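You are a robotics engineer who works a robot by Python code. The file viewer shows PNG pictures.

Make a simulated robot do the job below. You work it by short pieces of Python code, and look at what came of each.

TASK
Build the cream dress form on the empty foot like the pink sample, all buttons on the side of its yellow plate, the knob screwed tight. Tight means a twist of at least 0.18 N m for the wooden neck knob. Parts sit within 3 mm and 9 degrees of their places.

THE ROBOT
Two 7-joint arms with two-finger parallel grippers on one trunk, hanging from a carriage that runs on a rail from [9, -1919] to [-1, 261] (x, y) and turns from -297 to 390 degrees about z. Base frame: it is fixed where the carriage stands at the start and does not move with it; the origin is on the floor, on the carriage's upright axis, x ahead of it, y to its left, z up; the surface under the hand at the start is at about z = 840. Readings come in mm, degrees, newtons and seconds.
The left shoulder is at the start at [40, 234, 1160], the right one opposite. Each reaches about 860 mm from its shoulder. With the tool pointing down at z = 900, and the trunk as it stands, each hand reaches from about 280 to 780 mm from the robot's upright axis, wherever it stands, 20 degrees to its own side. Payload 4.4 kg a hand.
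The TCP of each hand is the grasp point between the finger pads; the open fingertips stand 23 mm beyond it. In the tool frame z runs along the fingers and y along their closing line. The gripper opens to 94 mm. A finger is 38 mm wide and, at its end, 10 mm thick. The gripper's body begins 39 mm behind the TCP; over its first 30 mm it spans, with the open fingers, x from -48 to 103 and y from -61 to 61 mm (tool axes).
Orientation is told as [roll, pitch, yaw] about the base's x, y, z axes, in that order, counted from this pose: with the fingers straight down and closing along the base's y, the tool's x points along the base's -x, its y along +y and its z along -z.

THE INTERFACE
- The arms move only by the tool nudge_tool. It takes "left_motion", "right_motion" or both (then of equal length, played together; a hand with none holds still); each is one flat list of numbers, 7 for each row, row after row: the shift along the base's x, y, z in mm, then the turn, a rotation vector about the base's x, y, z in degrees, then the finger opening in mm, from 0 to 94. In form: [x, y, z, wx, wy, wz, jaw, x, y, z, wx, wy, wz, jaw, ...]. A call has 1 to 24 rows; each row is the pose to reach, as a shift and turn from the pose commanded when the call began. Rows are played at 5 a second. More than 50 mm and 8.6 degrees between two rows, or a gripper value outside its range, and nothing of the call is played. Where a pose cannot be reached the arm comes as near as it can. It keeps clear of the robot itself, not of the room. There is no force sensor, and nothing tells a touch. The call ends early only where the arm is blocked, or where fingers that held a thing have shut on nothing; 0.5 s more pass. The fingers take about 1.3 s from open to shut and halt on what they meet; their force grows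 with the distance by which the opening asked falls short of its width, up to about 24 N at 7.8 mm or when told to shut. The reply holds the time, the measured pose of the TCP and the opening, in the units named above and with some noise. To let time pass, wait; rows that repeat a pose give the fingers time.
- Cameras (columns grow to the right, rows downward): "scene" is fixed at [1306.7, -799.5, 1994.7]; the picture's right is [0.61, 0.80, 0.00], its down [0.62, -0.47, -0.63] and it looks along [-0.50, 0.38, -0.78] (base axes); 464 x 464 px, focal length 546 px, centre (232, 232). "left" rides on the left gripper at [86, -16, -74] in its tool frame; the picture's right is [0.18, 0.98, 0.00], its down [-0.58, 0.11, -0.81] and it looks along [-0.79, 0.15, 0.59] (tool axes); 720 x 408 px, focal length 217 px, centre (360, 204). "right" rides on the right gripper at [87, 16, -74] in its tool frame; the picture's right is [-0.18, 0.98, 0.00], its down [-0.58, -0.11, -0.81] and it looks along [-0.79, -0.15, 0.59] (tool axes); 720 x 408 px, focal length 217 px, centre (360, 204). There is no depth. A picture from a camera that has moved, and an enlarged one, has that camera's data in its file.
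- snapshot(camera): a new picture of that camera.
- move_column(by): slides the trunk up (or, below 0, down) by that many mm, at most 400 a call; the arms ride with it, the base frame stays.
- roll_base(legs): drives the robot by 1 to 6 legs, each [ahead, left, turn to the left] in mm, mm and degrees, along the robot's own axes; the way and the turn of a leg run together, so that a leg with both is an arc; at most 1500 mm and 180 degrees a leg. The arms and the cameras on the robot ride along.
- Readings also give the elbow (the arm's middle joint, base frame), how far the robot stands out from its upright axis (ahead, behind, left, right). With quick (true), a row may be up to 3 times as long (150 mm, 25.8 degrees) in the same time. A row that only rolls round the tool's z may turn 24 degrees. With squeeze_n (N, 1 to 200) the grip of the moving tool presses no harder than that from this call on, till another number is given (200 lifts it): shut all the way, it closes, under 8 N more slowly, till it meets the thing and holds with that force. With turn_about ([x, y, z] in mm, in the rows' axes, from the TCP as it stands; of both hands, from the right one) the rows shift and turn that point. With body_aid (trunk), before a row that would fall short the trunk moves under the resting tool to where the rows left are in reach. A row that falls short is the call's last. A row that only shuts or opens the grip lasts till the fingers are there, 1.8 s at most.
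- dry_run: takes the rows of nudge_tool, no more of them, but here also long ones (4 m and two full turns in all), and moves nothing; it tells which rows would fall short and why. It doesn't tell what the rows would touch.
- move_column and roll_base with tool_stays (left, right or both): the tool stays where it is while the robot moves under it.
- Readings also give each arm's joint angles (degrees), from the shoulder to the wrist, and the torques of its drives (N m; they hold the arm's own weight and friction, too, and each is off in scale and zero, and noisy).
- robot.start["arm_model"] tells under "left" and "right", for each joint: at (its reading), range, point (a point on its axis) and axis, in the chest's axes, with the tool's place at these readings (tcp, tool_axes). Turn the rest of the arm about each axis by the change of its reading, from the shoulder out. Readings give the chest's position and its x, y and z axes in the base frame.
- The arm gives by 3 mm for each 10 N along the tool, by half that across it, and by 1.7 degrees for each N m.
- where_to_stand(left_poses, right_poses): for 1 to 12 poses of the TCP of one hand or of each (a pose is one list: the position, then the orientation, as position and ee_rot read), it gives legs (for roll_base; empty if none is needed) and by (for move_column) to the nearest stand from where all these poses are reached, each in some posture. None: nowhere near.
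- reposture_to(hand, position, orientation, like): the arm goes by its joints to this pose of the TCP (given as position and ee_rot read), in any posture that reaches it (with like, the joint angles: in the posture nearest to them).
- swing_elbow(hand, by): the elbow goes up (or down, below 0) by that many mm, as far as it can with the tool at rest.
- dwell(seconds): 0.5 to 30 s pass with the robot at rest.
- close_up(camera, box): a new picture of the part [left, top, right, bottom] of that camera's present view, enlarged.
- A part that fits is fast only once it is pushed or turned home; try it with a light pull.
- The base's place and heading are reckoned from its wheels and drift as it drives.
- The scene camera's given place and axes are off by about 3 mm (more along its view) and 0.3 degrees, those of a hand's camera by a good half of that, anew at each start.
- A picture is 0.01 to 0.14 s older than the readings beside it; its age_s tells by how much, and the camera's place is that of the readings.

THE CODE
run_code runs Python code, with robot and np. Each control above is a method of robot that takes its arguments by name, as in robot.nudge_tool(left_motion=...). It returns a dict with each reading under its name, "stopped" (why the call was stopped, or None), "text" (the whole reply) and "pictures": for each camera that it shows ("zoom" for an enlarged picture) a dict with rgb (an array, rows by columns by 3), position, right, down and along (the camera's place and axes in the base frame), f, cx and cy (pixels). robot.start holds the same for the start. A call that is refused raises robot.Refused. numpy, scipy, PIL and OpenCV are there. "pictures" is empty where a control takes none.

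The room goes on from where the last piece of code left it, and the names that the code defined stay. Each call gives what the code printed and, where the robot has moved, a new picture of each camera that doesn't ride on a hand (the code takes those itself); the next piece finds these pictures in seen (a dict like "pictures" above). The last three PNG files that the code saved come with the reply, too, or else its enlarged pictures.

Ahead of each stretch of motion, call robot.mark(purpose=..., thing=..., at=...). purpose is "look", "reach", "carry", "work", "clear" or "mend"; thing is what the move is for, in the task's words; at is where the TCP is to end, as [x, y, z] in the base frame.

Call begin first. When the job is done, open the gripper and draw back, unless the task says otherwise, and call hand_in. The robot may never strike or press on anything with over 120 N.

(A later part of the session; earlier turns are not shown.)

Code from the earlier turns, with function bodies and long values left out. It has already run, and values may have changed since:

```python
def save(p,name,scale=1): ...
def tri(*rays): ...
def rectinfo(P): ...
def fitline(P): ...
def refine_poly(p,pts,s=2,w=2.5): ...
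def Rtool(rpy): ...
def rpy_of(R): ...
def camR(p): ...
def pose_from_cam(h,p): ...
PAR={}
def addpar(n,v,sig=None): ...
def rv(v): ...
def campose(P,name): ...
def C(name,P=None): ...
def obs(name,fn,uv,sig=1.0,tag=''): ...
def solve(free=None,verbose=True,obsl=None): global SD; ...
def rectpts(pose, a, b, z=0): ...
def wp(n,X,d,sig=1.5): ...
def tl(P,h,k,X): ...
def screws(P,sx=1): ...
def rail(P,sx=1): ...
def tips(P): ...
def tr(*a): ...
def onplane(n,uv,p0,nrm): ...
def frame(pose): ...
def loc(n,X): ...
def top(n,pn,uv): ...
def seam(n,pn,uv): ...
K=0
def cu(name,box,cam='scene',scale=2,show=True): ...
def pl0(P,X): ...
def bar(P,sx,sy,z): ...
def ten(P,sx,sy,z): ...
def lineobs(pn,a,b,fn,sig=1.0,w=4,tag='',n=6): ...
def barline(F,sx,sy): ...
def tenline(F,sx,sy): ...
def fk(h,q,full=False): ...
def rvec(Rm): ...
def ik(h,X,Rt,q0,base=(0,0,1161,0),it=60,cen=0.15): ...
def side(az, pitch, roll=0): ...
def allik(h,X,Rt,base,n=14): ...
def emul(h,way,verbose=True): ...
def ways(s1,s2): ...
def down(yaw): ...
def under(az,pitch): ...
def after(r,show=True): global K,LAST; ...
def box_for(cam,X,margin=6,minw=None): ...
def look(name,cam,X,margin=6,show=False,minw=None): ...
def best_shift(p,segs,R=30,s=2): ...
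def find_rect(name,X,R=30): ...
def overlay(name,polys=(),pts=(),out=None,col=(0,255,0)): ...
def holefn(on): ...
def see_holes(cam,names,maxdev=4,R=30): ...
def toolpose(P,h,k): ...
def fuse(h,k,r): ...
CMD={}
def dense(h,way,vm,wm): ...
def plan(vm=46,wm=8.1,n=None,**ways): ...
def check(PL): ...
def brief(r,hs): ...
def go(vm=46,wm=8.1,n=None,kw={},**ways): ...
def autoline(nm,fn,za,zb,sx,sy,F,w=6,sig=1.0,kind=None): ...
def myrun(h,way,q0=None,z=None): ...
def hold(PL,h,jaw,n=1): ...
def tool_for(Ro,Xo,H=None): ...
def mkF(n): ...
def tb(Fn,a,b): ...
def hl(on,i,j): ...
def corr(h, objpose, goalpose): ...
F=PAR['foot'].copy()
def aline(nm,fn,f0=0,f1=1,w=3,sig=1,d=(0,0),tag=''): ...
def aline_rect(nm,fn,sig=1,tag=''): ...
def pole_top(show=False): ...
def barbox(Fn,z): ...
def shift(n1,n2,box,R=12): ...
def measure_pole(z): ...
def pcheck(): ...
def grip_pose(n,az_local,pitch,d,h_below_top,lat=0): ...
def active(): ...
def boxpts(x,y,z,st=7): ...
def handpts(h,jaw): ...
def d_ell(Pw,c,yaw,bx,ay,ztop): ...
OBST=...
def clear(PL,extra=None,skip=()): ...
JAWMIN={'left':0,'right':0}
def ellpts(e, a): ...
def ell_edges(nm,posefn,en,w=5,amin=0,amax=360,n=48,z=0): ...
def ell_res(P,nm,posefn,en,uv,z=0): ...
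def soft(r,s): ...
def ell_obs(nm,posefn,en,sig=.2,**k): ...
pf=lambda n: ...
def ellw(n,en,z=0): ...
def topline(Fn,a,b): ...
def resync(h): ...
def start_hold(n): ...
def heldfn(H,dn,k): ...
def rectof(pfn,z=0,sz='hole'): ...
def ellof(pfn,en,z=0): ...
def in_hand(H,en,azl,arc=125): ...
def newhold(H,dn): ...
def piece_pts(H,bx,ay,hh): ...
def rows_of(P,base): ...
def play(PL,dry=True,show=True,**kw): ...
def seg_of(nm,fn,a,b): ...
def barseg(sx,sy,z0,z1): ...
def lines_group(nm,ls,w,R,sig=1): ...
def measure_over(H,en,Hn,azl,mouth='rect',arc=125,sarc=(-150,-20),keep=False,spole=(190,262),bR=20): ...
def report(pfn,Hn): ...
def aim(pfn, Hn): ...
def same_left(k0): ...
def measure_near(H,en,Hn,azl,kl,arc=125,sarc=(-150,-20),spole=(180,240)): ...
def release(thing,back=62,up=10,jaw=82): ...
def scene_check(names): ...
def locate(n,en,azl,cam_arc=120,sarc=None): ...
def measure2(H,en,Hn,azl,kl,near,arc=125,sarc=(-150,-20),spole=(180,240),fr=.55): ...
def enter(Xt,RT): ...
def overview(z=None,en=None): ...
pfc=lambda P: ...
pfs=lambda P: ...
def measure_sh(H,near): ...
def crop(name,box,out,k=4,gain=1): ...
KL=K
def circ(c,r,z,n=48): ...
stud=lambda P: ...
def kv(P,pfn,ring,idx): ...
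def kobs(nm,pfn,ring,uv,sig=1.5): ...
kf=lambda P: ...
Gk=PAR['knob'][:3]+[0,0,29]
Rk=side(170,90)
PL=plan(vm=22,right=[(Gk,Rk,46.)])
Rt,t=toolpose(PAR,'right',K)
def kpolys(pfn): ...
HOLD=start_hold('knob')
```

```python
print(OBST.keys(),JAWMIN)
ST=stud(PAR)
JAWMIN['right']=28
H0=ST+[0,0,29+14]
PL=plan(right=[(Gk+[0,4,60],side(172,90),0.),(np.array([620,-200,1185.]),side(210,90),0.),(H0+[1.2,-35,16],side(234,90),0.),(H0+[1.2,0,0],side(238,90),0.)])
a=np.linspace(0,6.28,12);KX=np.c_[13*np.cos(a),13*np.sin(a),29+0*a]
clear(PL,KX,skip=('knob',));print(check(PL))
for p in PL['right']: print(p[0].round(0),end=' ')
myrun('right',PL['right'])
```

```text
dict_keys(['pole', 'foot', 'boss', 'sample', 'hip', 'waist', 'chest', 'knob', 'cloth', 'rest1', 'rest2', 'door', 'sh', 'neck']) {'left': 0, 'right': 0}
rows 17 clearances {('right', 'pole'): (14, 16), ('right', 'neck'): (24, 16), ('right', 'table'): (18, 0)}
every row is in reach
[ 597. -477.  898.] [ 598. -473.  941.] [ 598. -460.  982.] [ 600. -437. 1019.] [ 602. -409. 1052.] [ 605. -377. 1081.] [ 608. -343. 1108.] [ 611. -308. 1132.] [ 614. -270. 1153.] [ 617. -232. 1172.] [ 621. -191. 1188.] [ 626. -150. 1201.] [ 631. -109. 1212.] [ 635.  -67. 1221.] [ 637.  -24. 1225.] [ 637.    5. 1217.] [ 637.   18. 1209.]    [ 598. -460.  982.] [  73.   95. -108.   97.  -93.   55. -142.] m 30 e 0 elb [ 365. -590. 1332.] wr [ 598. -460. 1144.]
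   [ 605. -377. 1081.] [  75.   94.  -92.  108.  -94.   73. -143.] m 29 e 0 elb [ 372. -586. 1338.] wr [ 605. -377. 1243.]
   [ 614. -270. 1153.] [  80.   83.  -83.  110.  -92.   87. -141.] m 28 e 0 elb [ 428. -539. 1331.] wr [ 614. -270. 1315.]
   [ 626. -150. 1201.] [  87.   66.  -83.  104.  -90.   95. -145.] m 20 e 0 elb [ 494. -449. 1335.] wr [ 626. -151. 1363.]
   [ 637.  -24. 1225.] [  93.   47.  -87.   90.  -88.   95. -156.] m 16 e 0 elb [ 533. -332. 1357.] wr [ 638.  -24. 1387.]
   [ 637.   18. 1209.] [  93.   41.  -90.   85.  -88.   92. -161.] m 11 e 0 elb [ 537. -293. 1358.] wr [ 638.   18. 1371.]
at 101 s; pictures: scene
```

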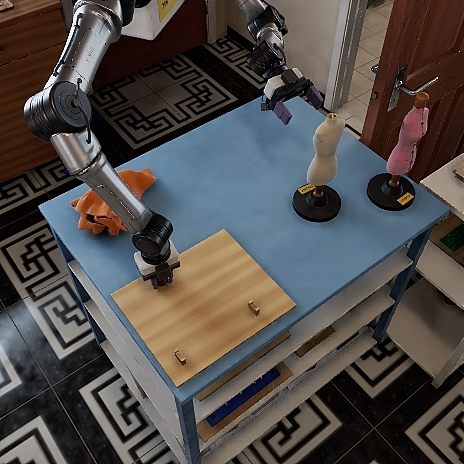

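```python
robot.mark(purpose='carry',thing='wooden neck knob',at=[float(v) for v in ST+[0,0,28]])
r=play(PL);OBST.pop('knob',None)
Rt,t=toolpose(PAR,'right',K);print('tool-H0',t-H0)
same_left(KL)
addpar('dk',np.zeros(6),[.7,.7,2,.5,.5,.4]);hk=heldfn(HOLD,'dk',K)
neckp=lambda:[circ(PAR['neck'][:3],13,0),circ(stud(PAR),3,0)]
PTS=np.vstack([circ(PAR['neck'][:3],20,-10),circ(H0,20,0)])
for cam in ('right','left','scene'):
    look(f'{cam[0]}k{K}',cam,PTS,margin=4);overlay(f'{cam[0]}k{K}',kpolys(hk)+neckp())
```

```text
K 53 t 105.0 right at [ 636.94   18.83 1209.79] err [-0.53  1.18  1.11] rot err [ 0.02  0.09 -0.08] jaw 28.3 
   q [95.3, 40.6, -93.3, 85.1, -86.0, 90.5, -160.4] tau [24.85, -1.17, 13.14, 0.2, -0.03, -0.05, 0.05] elbow [538.4, -289.8, 1366.0] chest z 1341.2
tool-H0 [0.67 1.18 1.11]
at 105 s; pictures: scene, rk53.png, lk53.png, sk53.png
```

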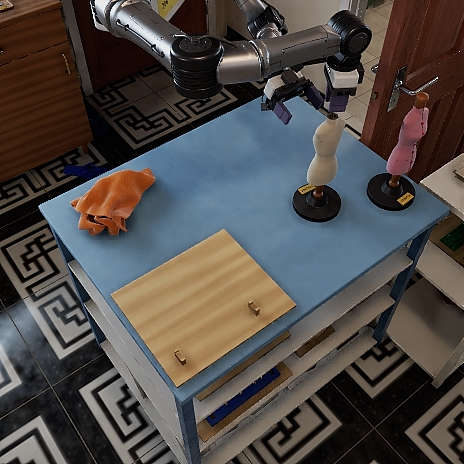

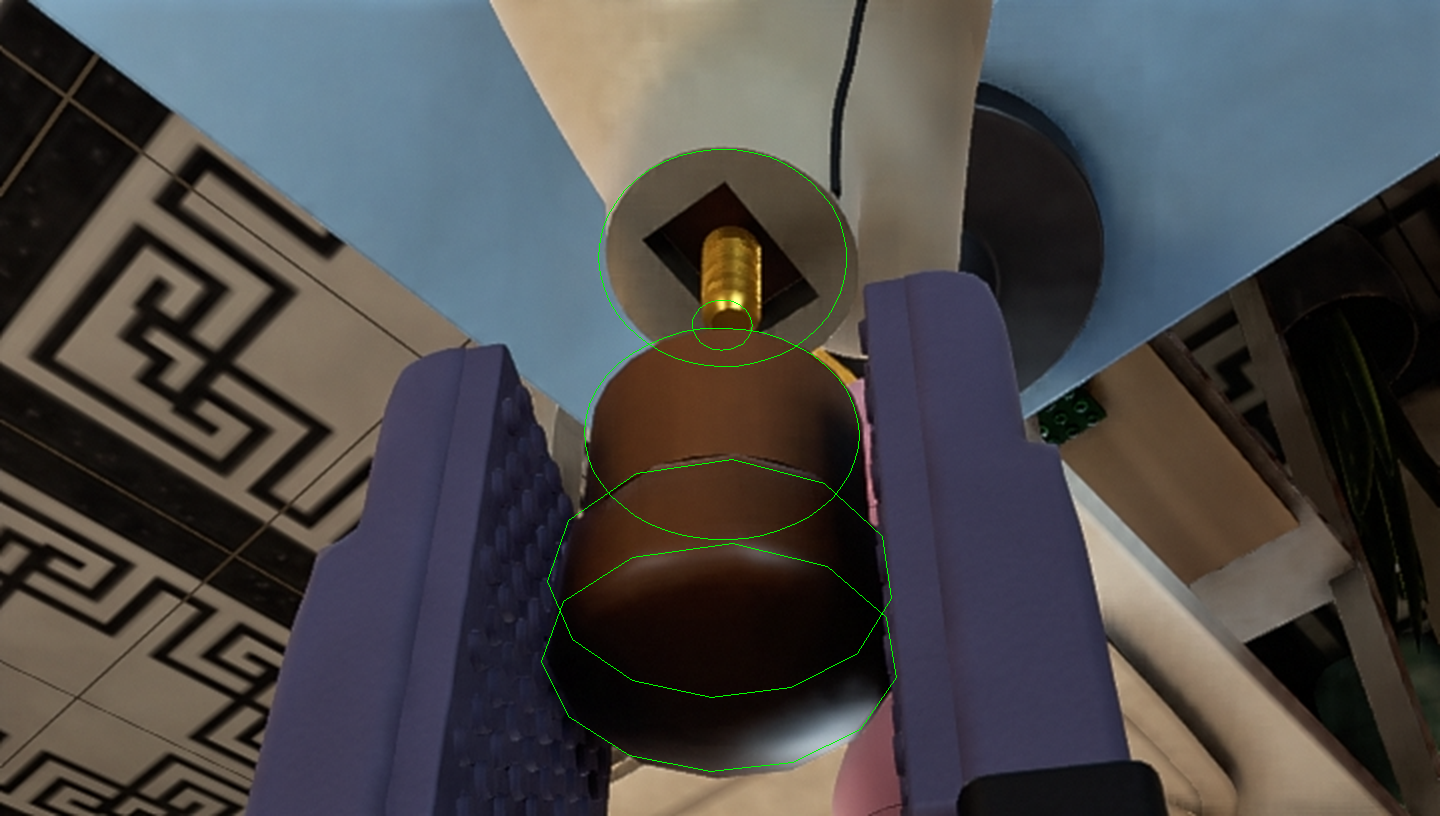

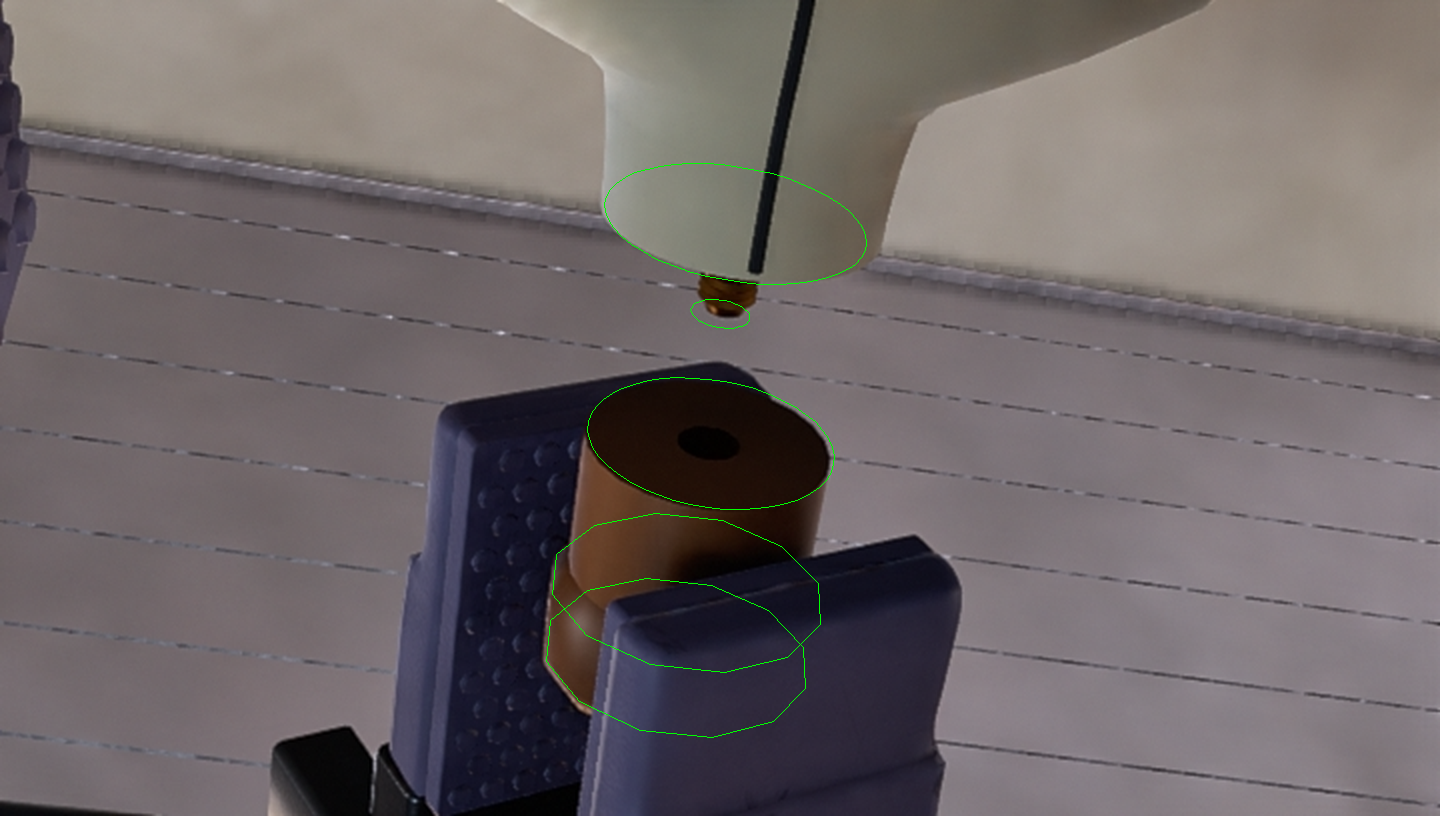

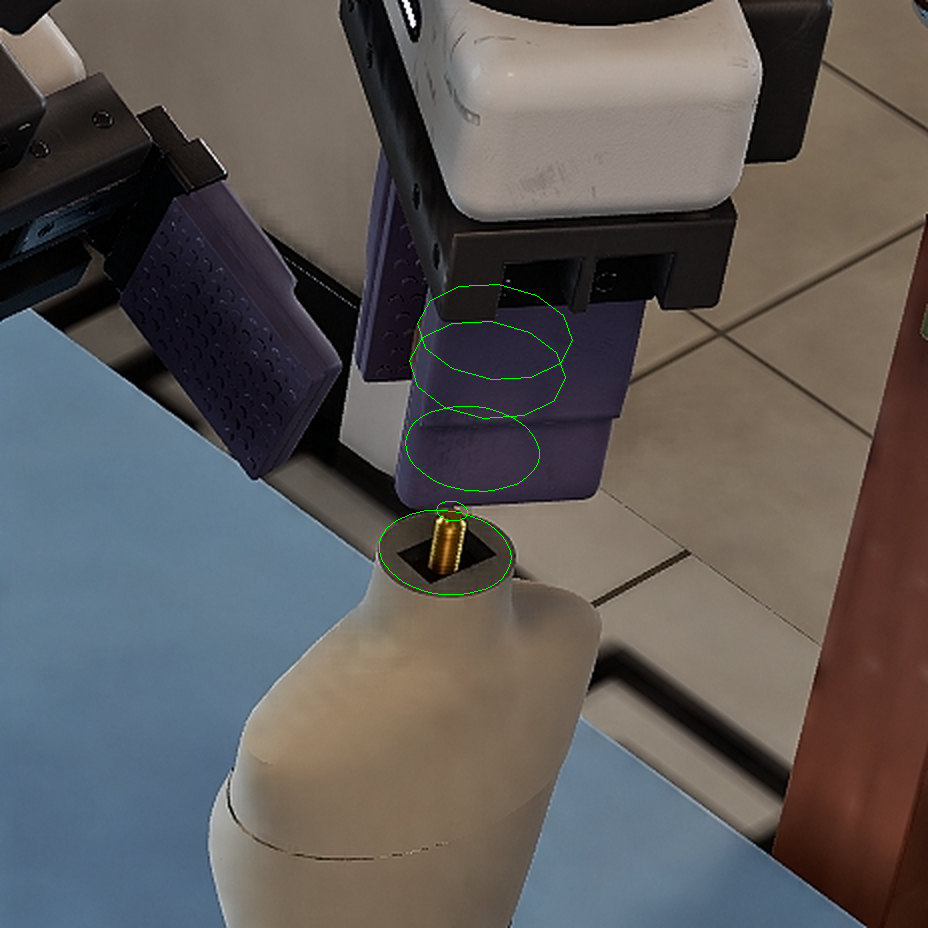

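```python
addpar('st53',stud(PAR),[3,3,.7])
O=[]
def o2(nm,fn,uv,sig,tag=''): O.append((nm,fn,np.array(uv,float),sig,tag))
o2('rk53',lambda P:P['st53'][None],[[731,322]],np.array([1,3.]),'top')
o2('lk53',lambda P:P['st53'][None],[[726,308]],np.array([1,2.]),'top')
o2('sk53',lambda P:P['st53'][None],[[452,517]],3.,'top')
o2('lk53',lambda P:hk(P)[1][None],[[708,443]],1.,'hole')
solve(['st53','dk',('n','left',53),('n','right',53)],obsl=O)
print(PAR['st53'],SD['st53'],PAR['dk'],PAR[('n','left',53)],PAR[('n','right',53)])
Rr,c=hk(PAR);Rt,t=toolpose(PAR,'right',K);print('hole',c,'tool',t,'hole in tool',Rt.T@(c-t),'hole-stud',c-PAR['st53'])
look('a','right',circ(PAR['st53'],8,-5),margin=6);overlay('a',[circ(PAR['st53'],3,-1),circ(PAR['st53'],2,0),circ(PAR['st53'],3,-13.5)])
look('b','left',circ(PAR['st53'],10,5),margin=12);overlay('b',[circ(PAR['st53'],3,-1),circ(c,3,0)])
```

```text
rk53 top rms px 0.11 | lk53 top rms px 0.13 | sk53 top rms px 2.23 | lk53 hole rms px 0.05 | 
[ 636.07   18.05 1164.79] [0.45 0.3  0.34] [ 0.   -0.   -0.   -0.06  0.07  0.09] [-0.    0.    0.    0.01  0.01 -0.02] [-0.   -0.    0.    0.19 -0.38  0.19]
hole [ 637.5    18.49 1181.5 ] tool [ 637.13   18.45 1209.97] hole in tool [-0.24 -0.33 28.48] hole-stud [ 1.42  0.44 16.7 ]
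at 105 s; pictures: a.png, b.png
```

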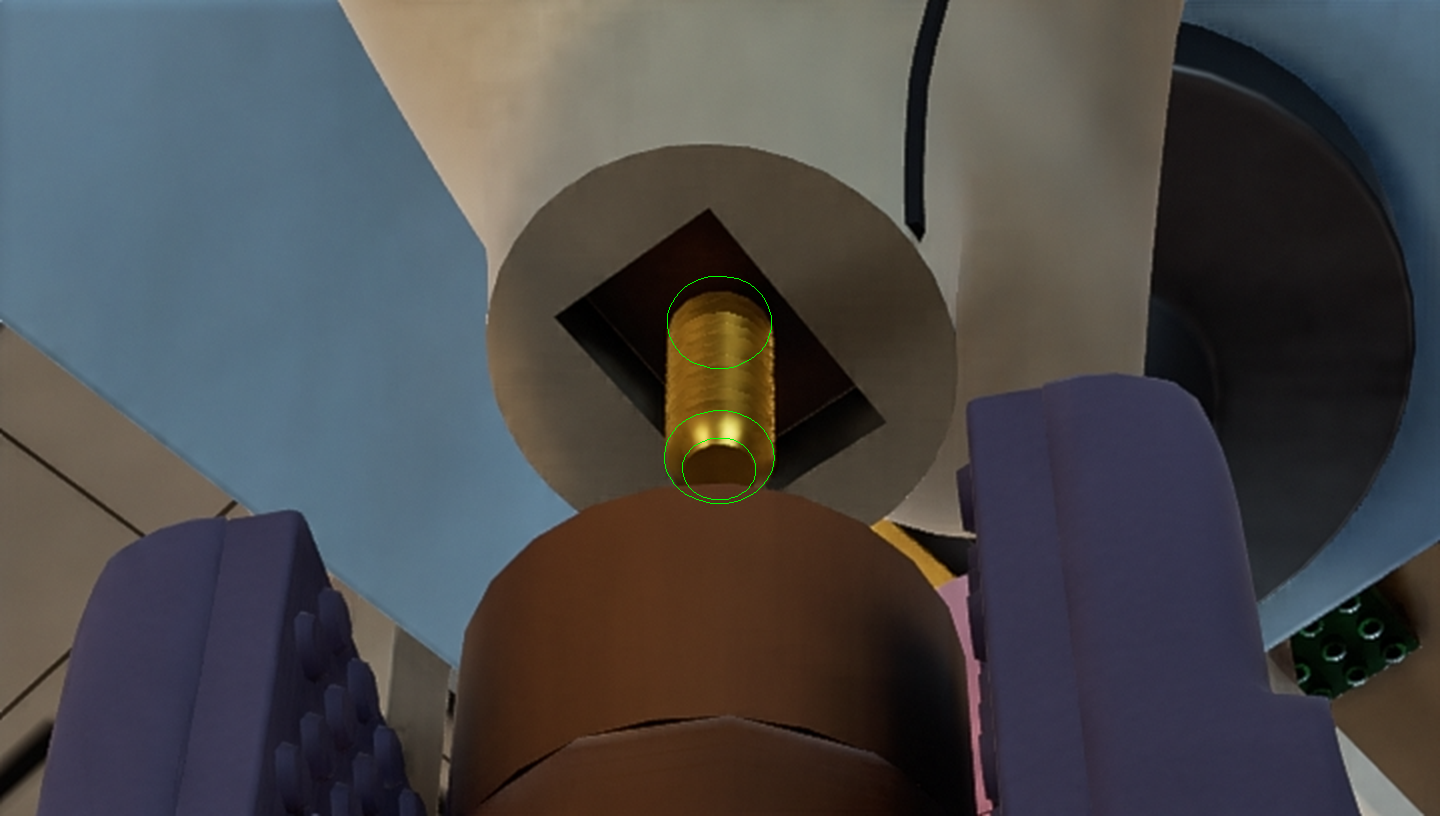

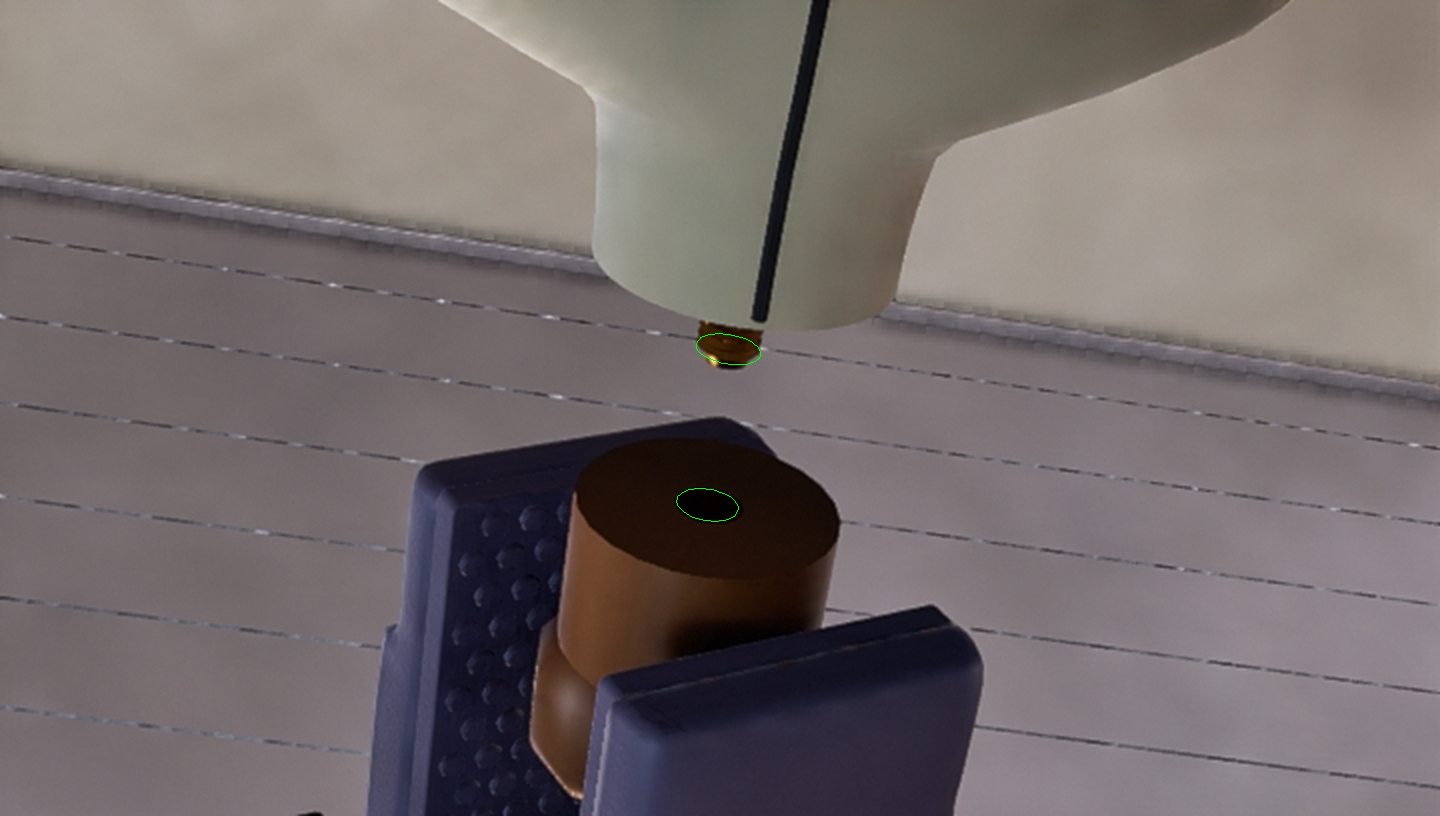

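```python
ST=np.array([636.25,18.25,1165.1])
Rr,c=hk(PAR);Rt,t=toolpose(PAR,'right',K);HOLD=(Rt.T@Rr,Rt.T@(c-t))
resync('right')
def kpose(az,dz,jaw=0.):
    R=side(az,90);return (ST+[0,0,dz]-R@HOLD[1],R,jaw)
PL={'right':[kpose(238,d) for d in (11,5,1.5,-1,-3)]}
r=play(PL)
def kview():
    same_left(KL);addpar('dk',np.zeros(6),[.7,.7,2,.5,.5,.4]);hk=heldfn(HOLD,'dk',K)
    print('knob bottom (by tool)',hk(PAR)[1],'rel stud',hk(PAR)[1]-ST)
    PTS=np.vstack([circ(ST,20,-22),circ(ST,20,28)])
    for cam in ('right','left'):
        look(f'{cam[0]}k{K}',cam,PTS,margin=4);overlay(f'{cam[0]}k{K}',kpolys(hk)+[circ(ST,13,-9.7)])
    return hk
hk=kview()
```

```text
K 54 t 106.4 right at [ 635.24   18.35 1190.61] err [-0.6   0.13  0.04] rot err [ 0.06  0.17 -0.08] jaw 28.3 
   q [93.6, 40.8, -93.7, 85.6, -87.1, 88.8, -160.0] tau [24.74, -1.01, 12.77, 0.26, 0.0, -0.08, 0.16] elbow [537.1, -295.1, 1357.0] chest z 1341.2
knob bottom (by tool) [ 635.57   18.41 1162.14] rel stud [-0.68  0.16 -2.96]
at 106 s; pictures: scene, rk54.png, lk54.png
```

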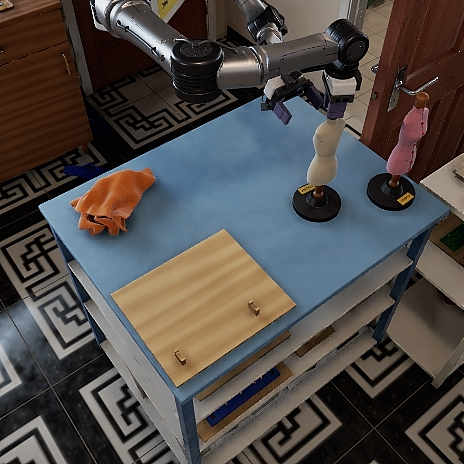

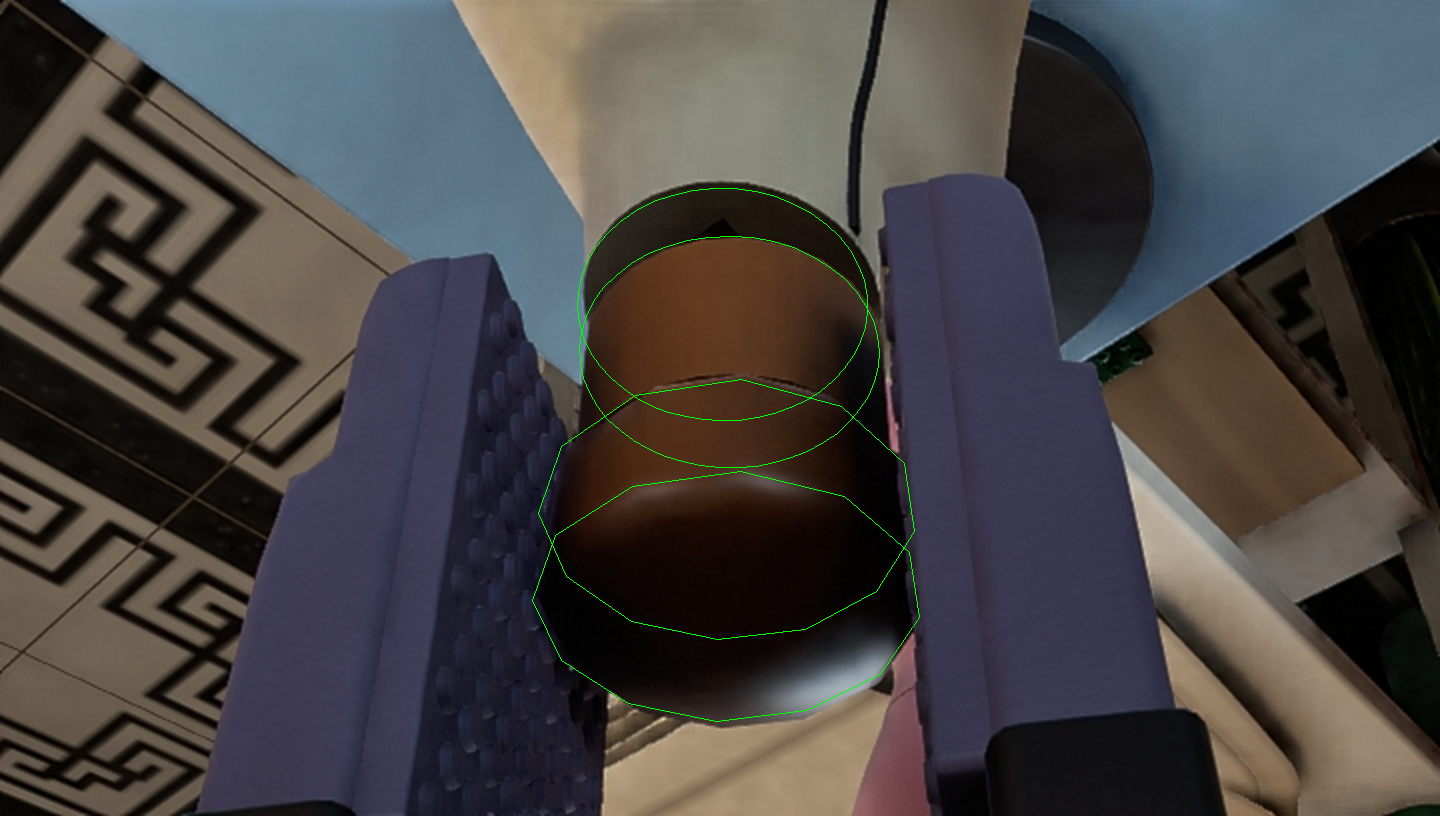

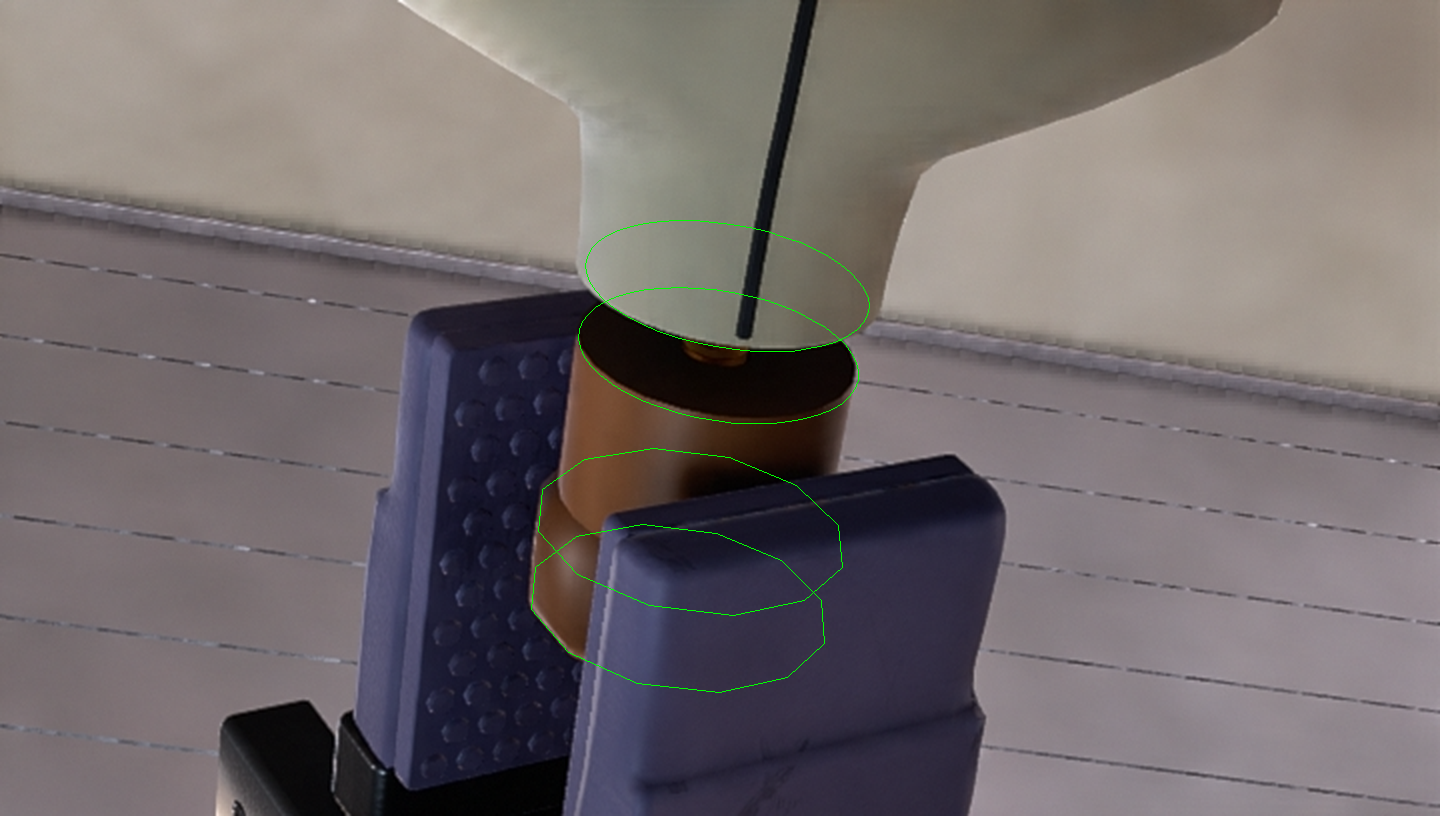

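```python
r=play({'right':[kpose(238,d) for d in (-4.5,-6)]})
hk=kview()
```

```text
K 55 t 107.0 right at [ 635.04   17.5  1187.2 ] err [-0.8  -0.71 -0.38] rot err [ 0.03  0.04 -0.12] jaw 28.3 
   q [93.3, 40.8, -93.8, 85.7, -87.4, 88.6, -159.9] tau [24.26, -1.79, 13.13, 0.21, 0.03, -0.17, 0.09] elbow [539.1, -296.5, 1354.2] chest z 1341.2
knob bottom (by tool) [ 635.43   17.55 1158.72] rel stud [-0.82 -0.7  -6.38]
at 107 s; pictures: scene, rk55.png, lk55.png
```

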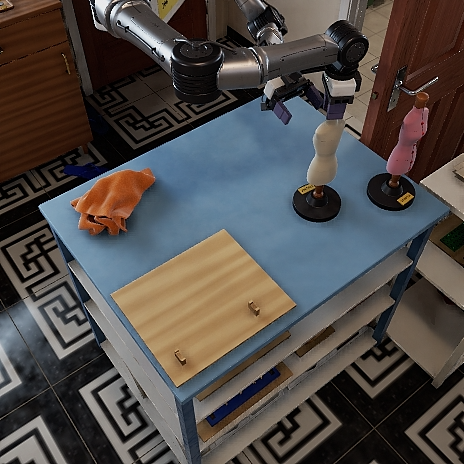

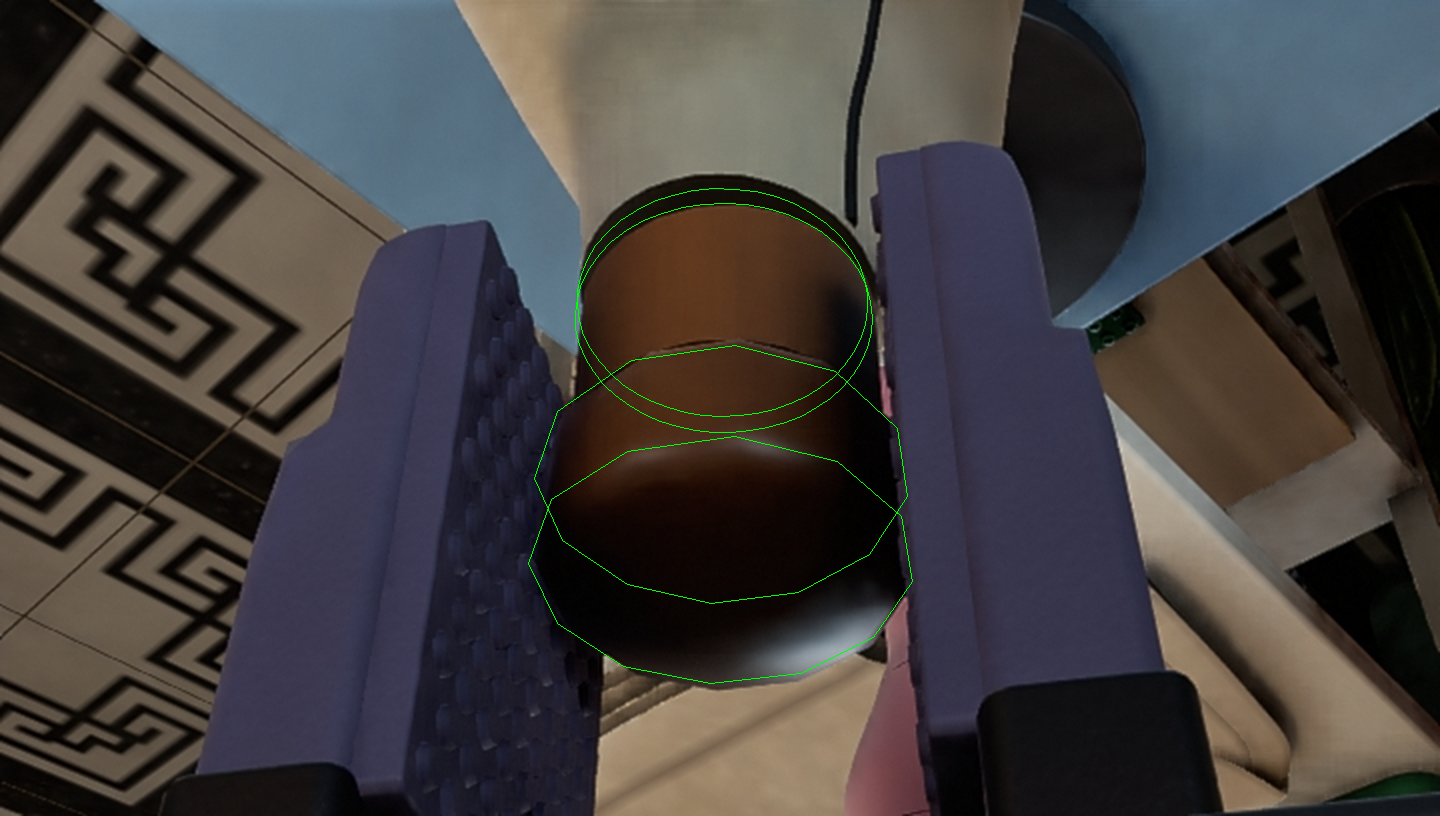

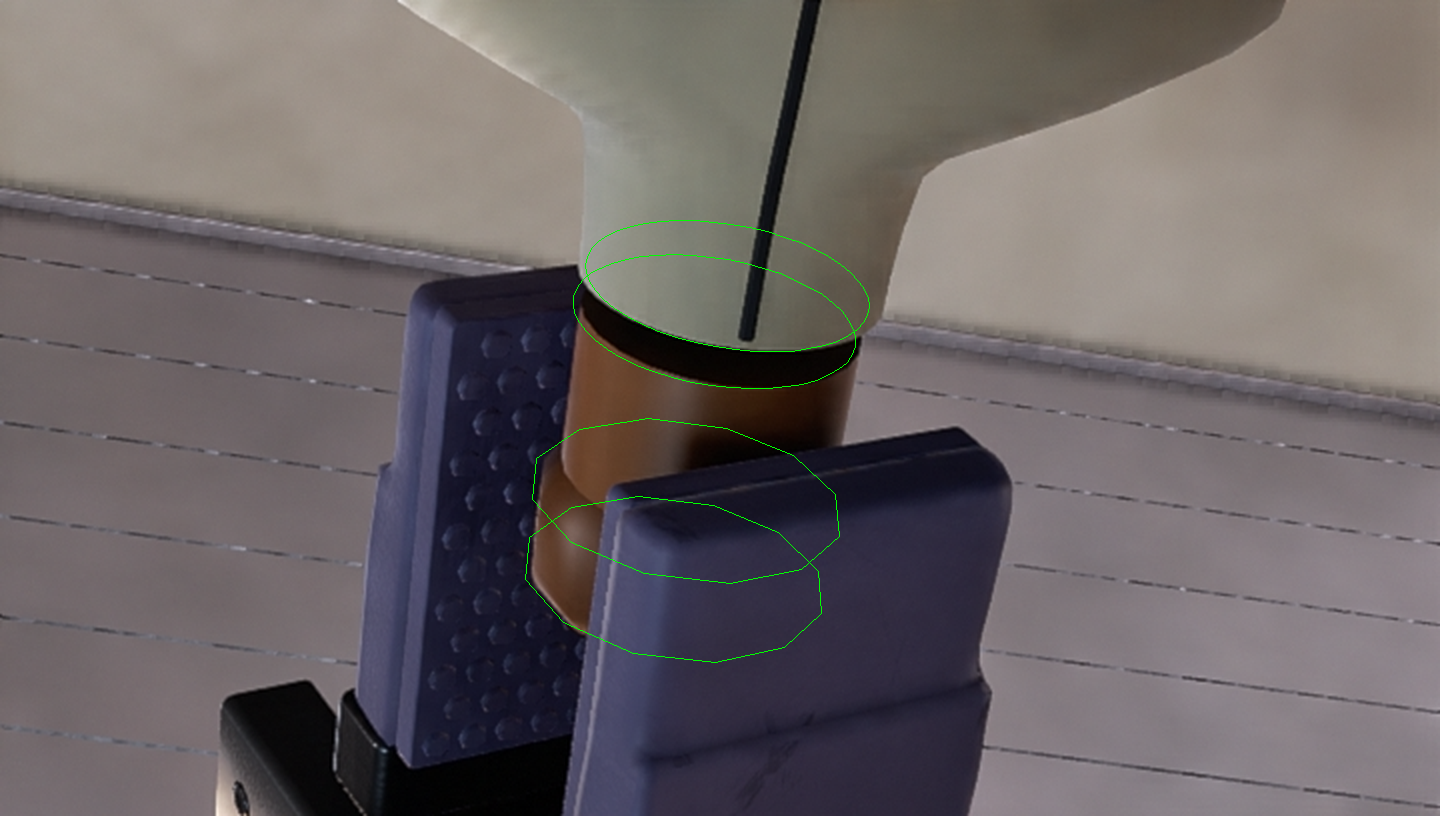

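```python
ST=ST+[.4,0,0]
r=play({'right':[kpose(238,d) for d in (-7.5,-9)]})
ST0=np.array([636.25,18.25,1165.1])
def kview():
    same_left(KL);addpar('dk',np.zeros(6),[.7,.7,2,.5,.5,.4]);hk=heldfn(HOLD,'dk',K)
    print('knob bottom (by tool)',hk(PAR)[1],'rel stud',hk(PAR)[1]-ST0)
    PTS=np.vstack([circ(ST0,20,-22),circ(ST0,20,28)])
    for cam in ('right','left'):
        look(f'{cam[0]}k{K}',cam,PTS,margin=4);overlay(f'{cam[0]}k{K}',kpolys(hk)[:2])
    return hk
hk=kview()
```

```text
K 56 t 107.6 right at [ 636.12   18.06 1186.8 ] err [-0.12 -0.16  2.22] rot err [ 0.09  0.15 -0.11] jaw 28.3 
   q [93.2, 40.8, -93.8, 85.5, -87.3, 88.5, -160.1] tau [21.94, -1.31, 11.48, -0.28, -0.16, -0.06, -0.02] elbow [536.2, -292.3, 1356.3] chest z 1341.3
knob bottom (by tool) [ 636.46   18.13 1158.32] rel stud [ 0.21 -0.12 -6.78]
at 108 s; pictures: scene, rk56.png, lk56.png
```

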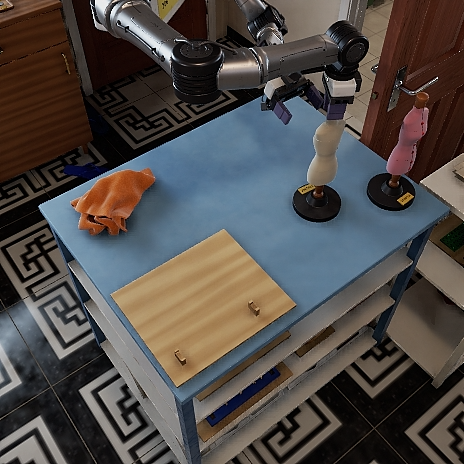

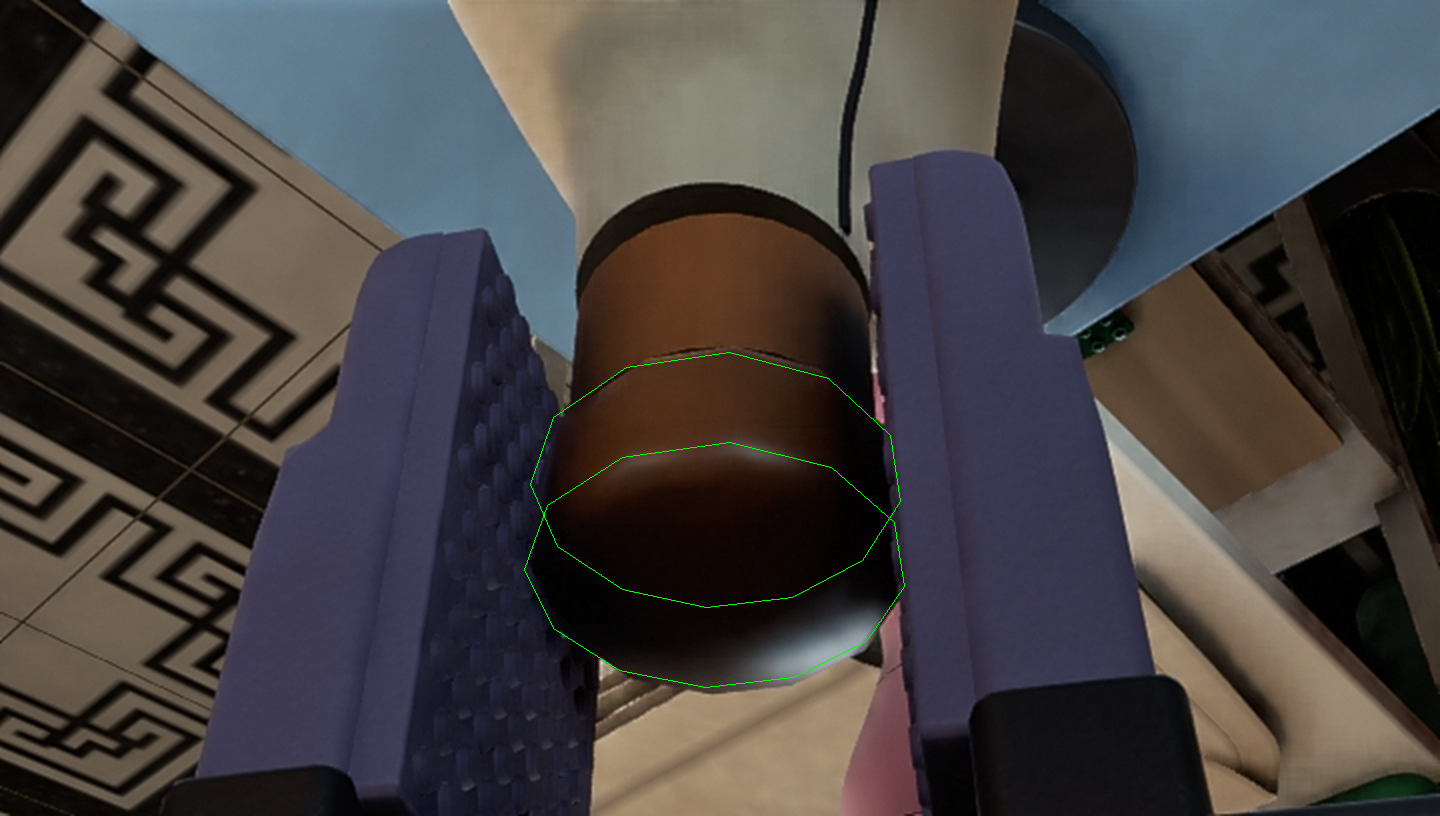

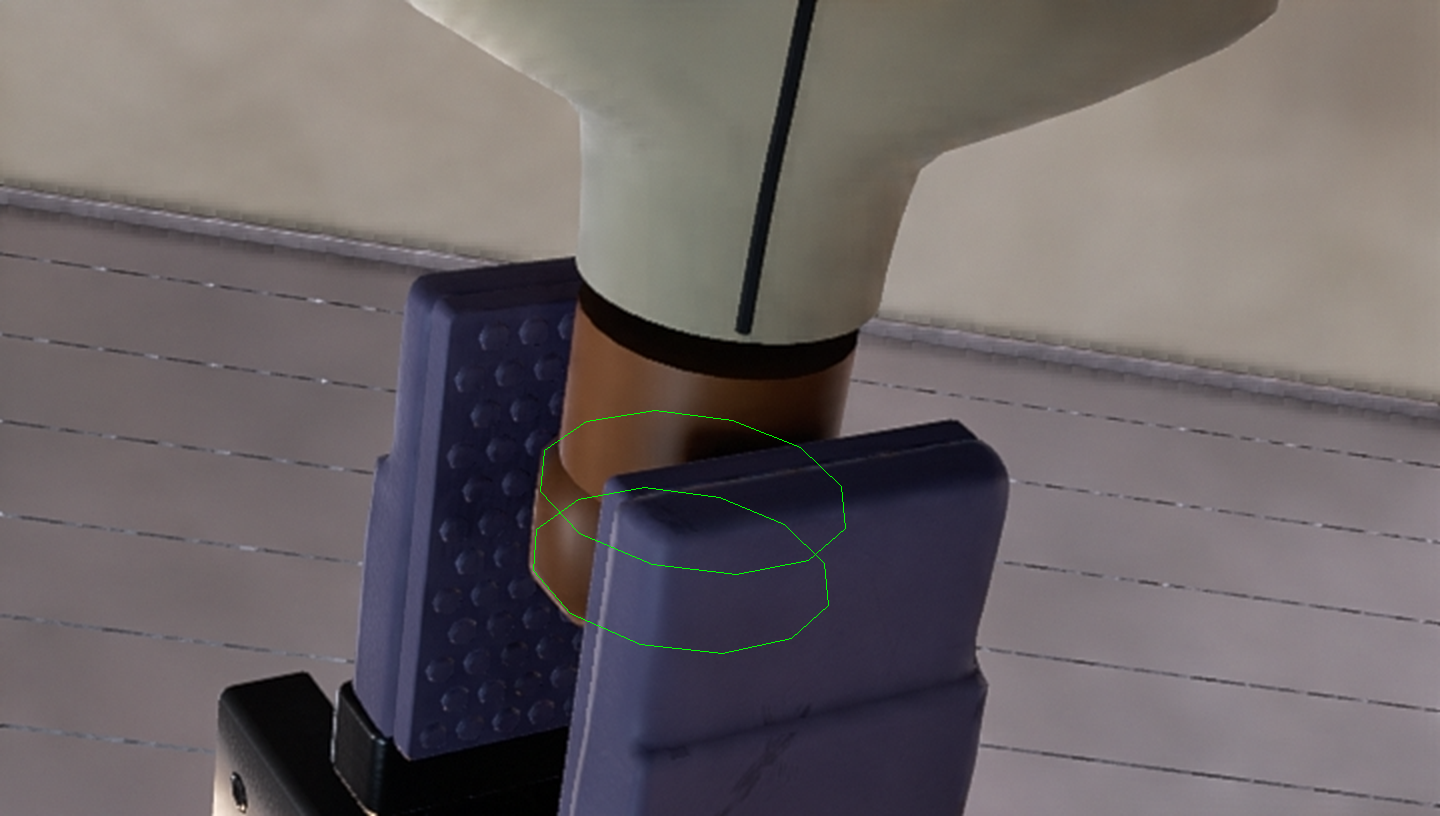

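```python
look('foot0','scene',[F[:3]+[0,0,20],F[:3]+[-70,0,-30],F[:3]+[70,0,-40],F[:3]+[0,70,-40],F[:3]+[0,-70,-40]],margin=6)
AZ=238.
def turn(a1,dz=0,jaw=None,step=22,ease=True):
    global AZ
    X,R,j=CMD['right'];L=abs(a1-AZ)/step;N=1
    while True:
        v=np.ones(N)
        if N>=3 and ease: v[0]=.6;v[-1]=.6
        if v.sum()>=L: break
        N+=1
    f=np.cumsum(v)/v.sum()
    return {'right':[(X+[0,0,dz*x],side(AZ+(a1-AZ)*x,90),j if jaw is None else jaw) for x in f]}
clear(turn(-62),skip=('pole','neck'))
robot.mark(purpose='work',thing='wooden neck knob',at=[float(v) for v in CMD['right'][0]])
PL=turn(88,-.3)
try:
    r=play(PL)
except robot.Refused as e:
    print('refused',e);PL=turn(88,0);r=play(PL)
AZ=88.
hk=kview()
```

```text
rows 15 clearances {('right', 'sh'): (27, 14)}
K 57 t 109.5 right at [ 635.98   17.42 1186.8 ] err [-0.26 -0.79  2.53] rot err [ 0.01 -0.09  0.07] jaw 28.3 
   q [94.4, 40.8, -95.9, 85.7, -86.5, 87.2, -10.2] tau [21.12, -1.41, 10.65, 0.51, -0.15, -0.03, 0.07] elbow [538.5, -295.1, 1365.2] chest z 1343.0
knob bottom (by tool) [ 635.68   17.2  1158.33] rel stud [-0.57 -1.05 -6.77]
at 110 s; pictures: scene, rk57.png, lk57.png
```

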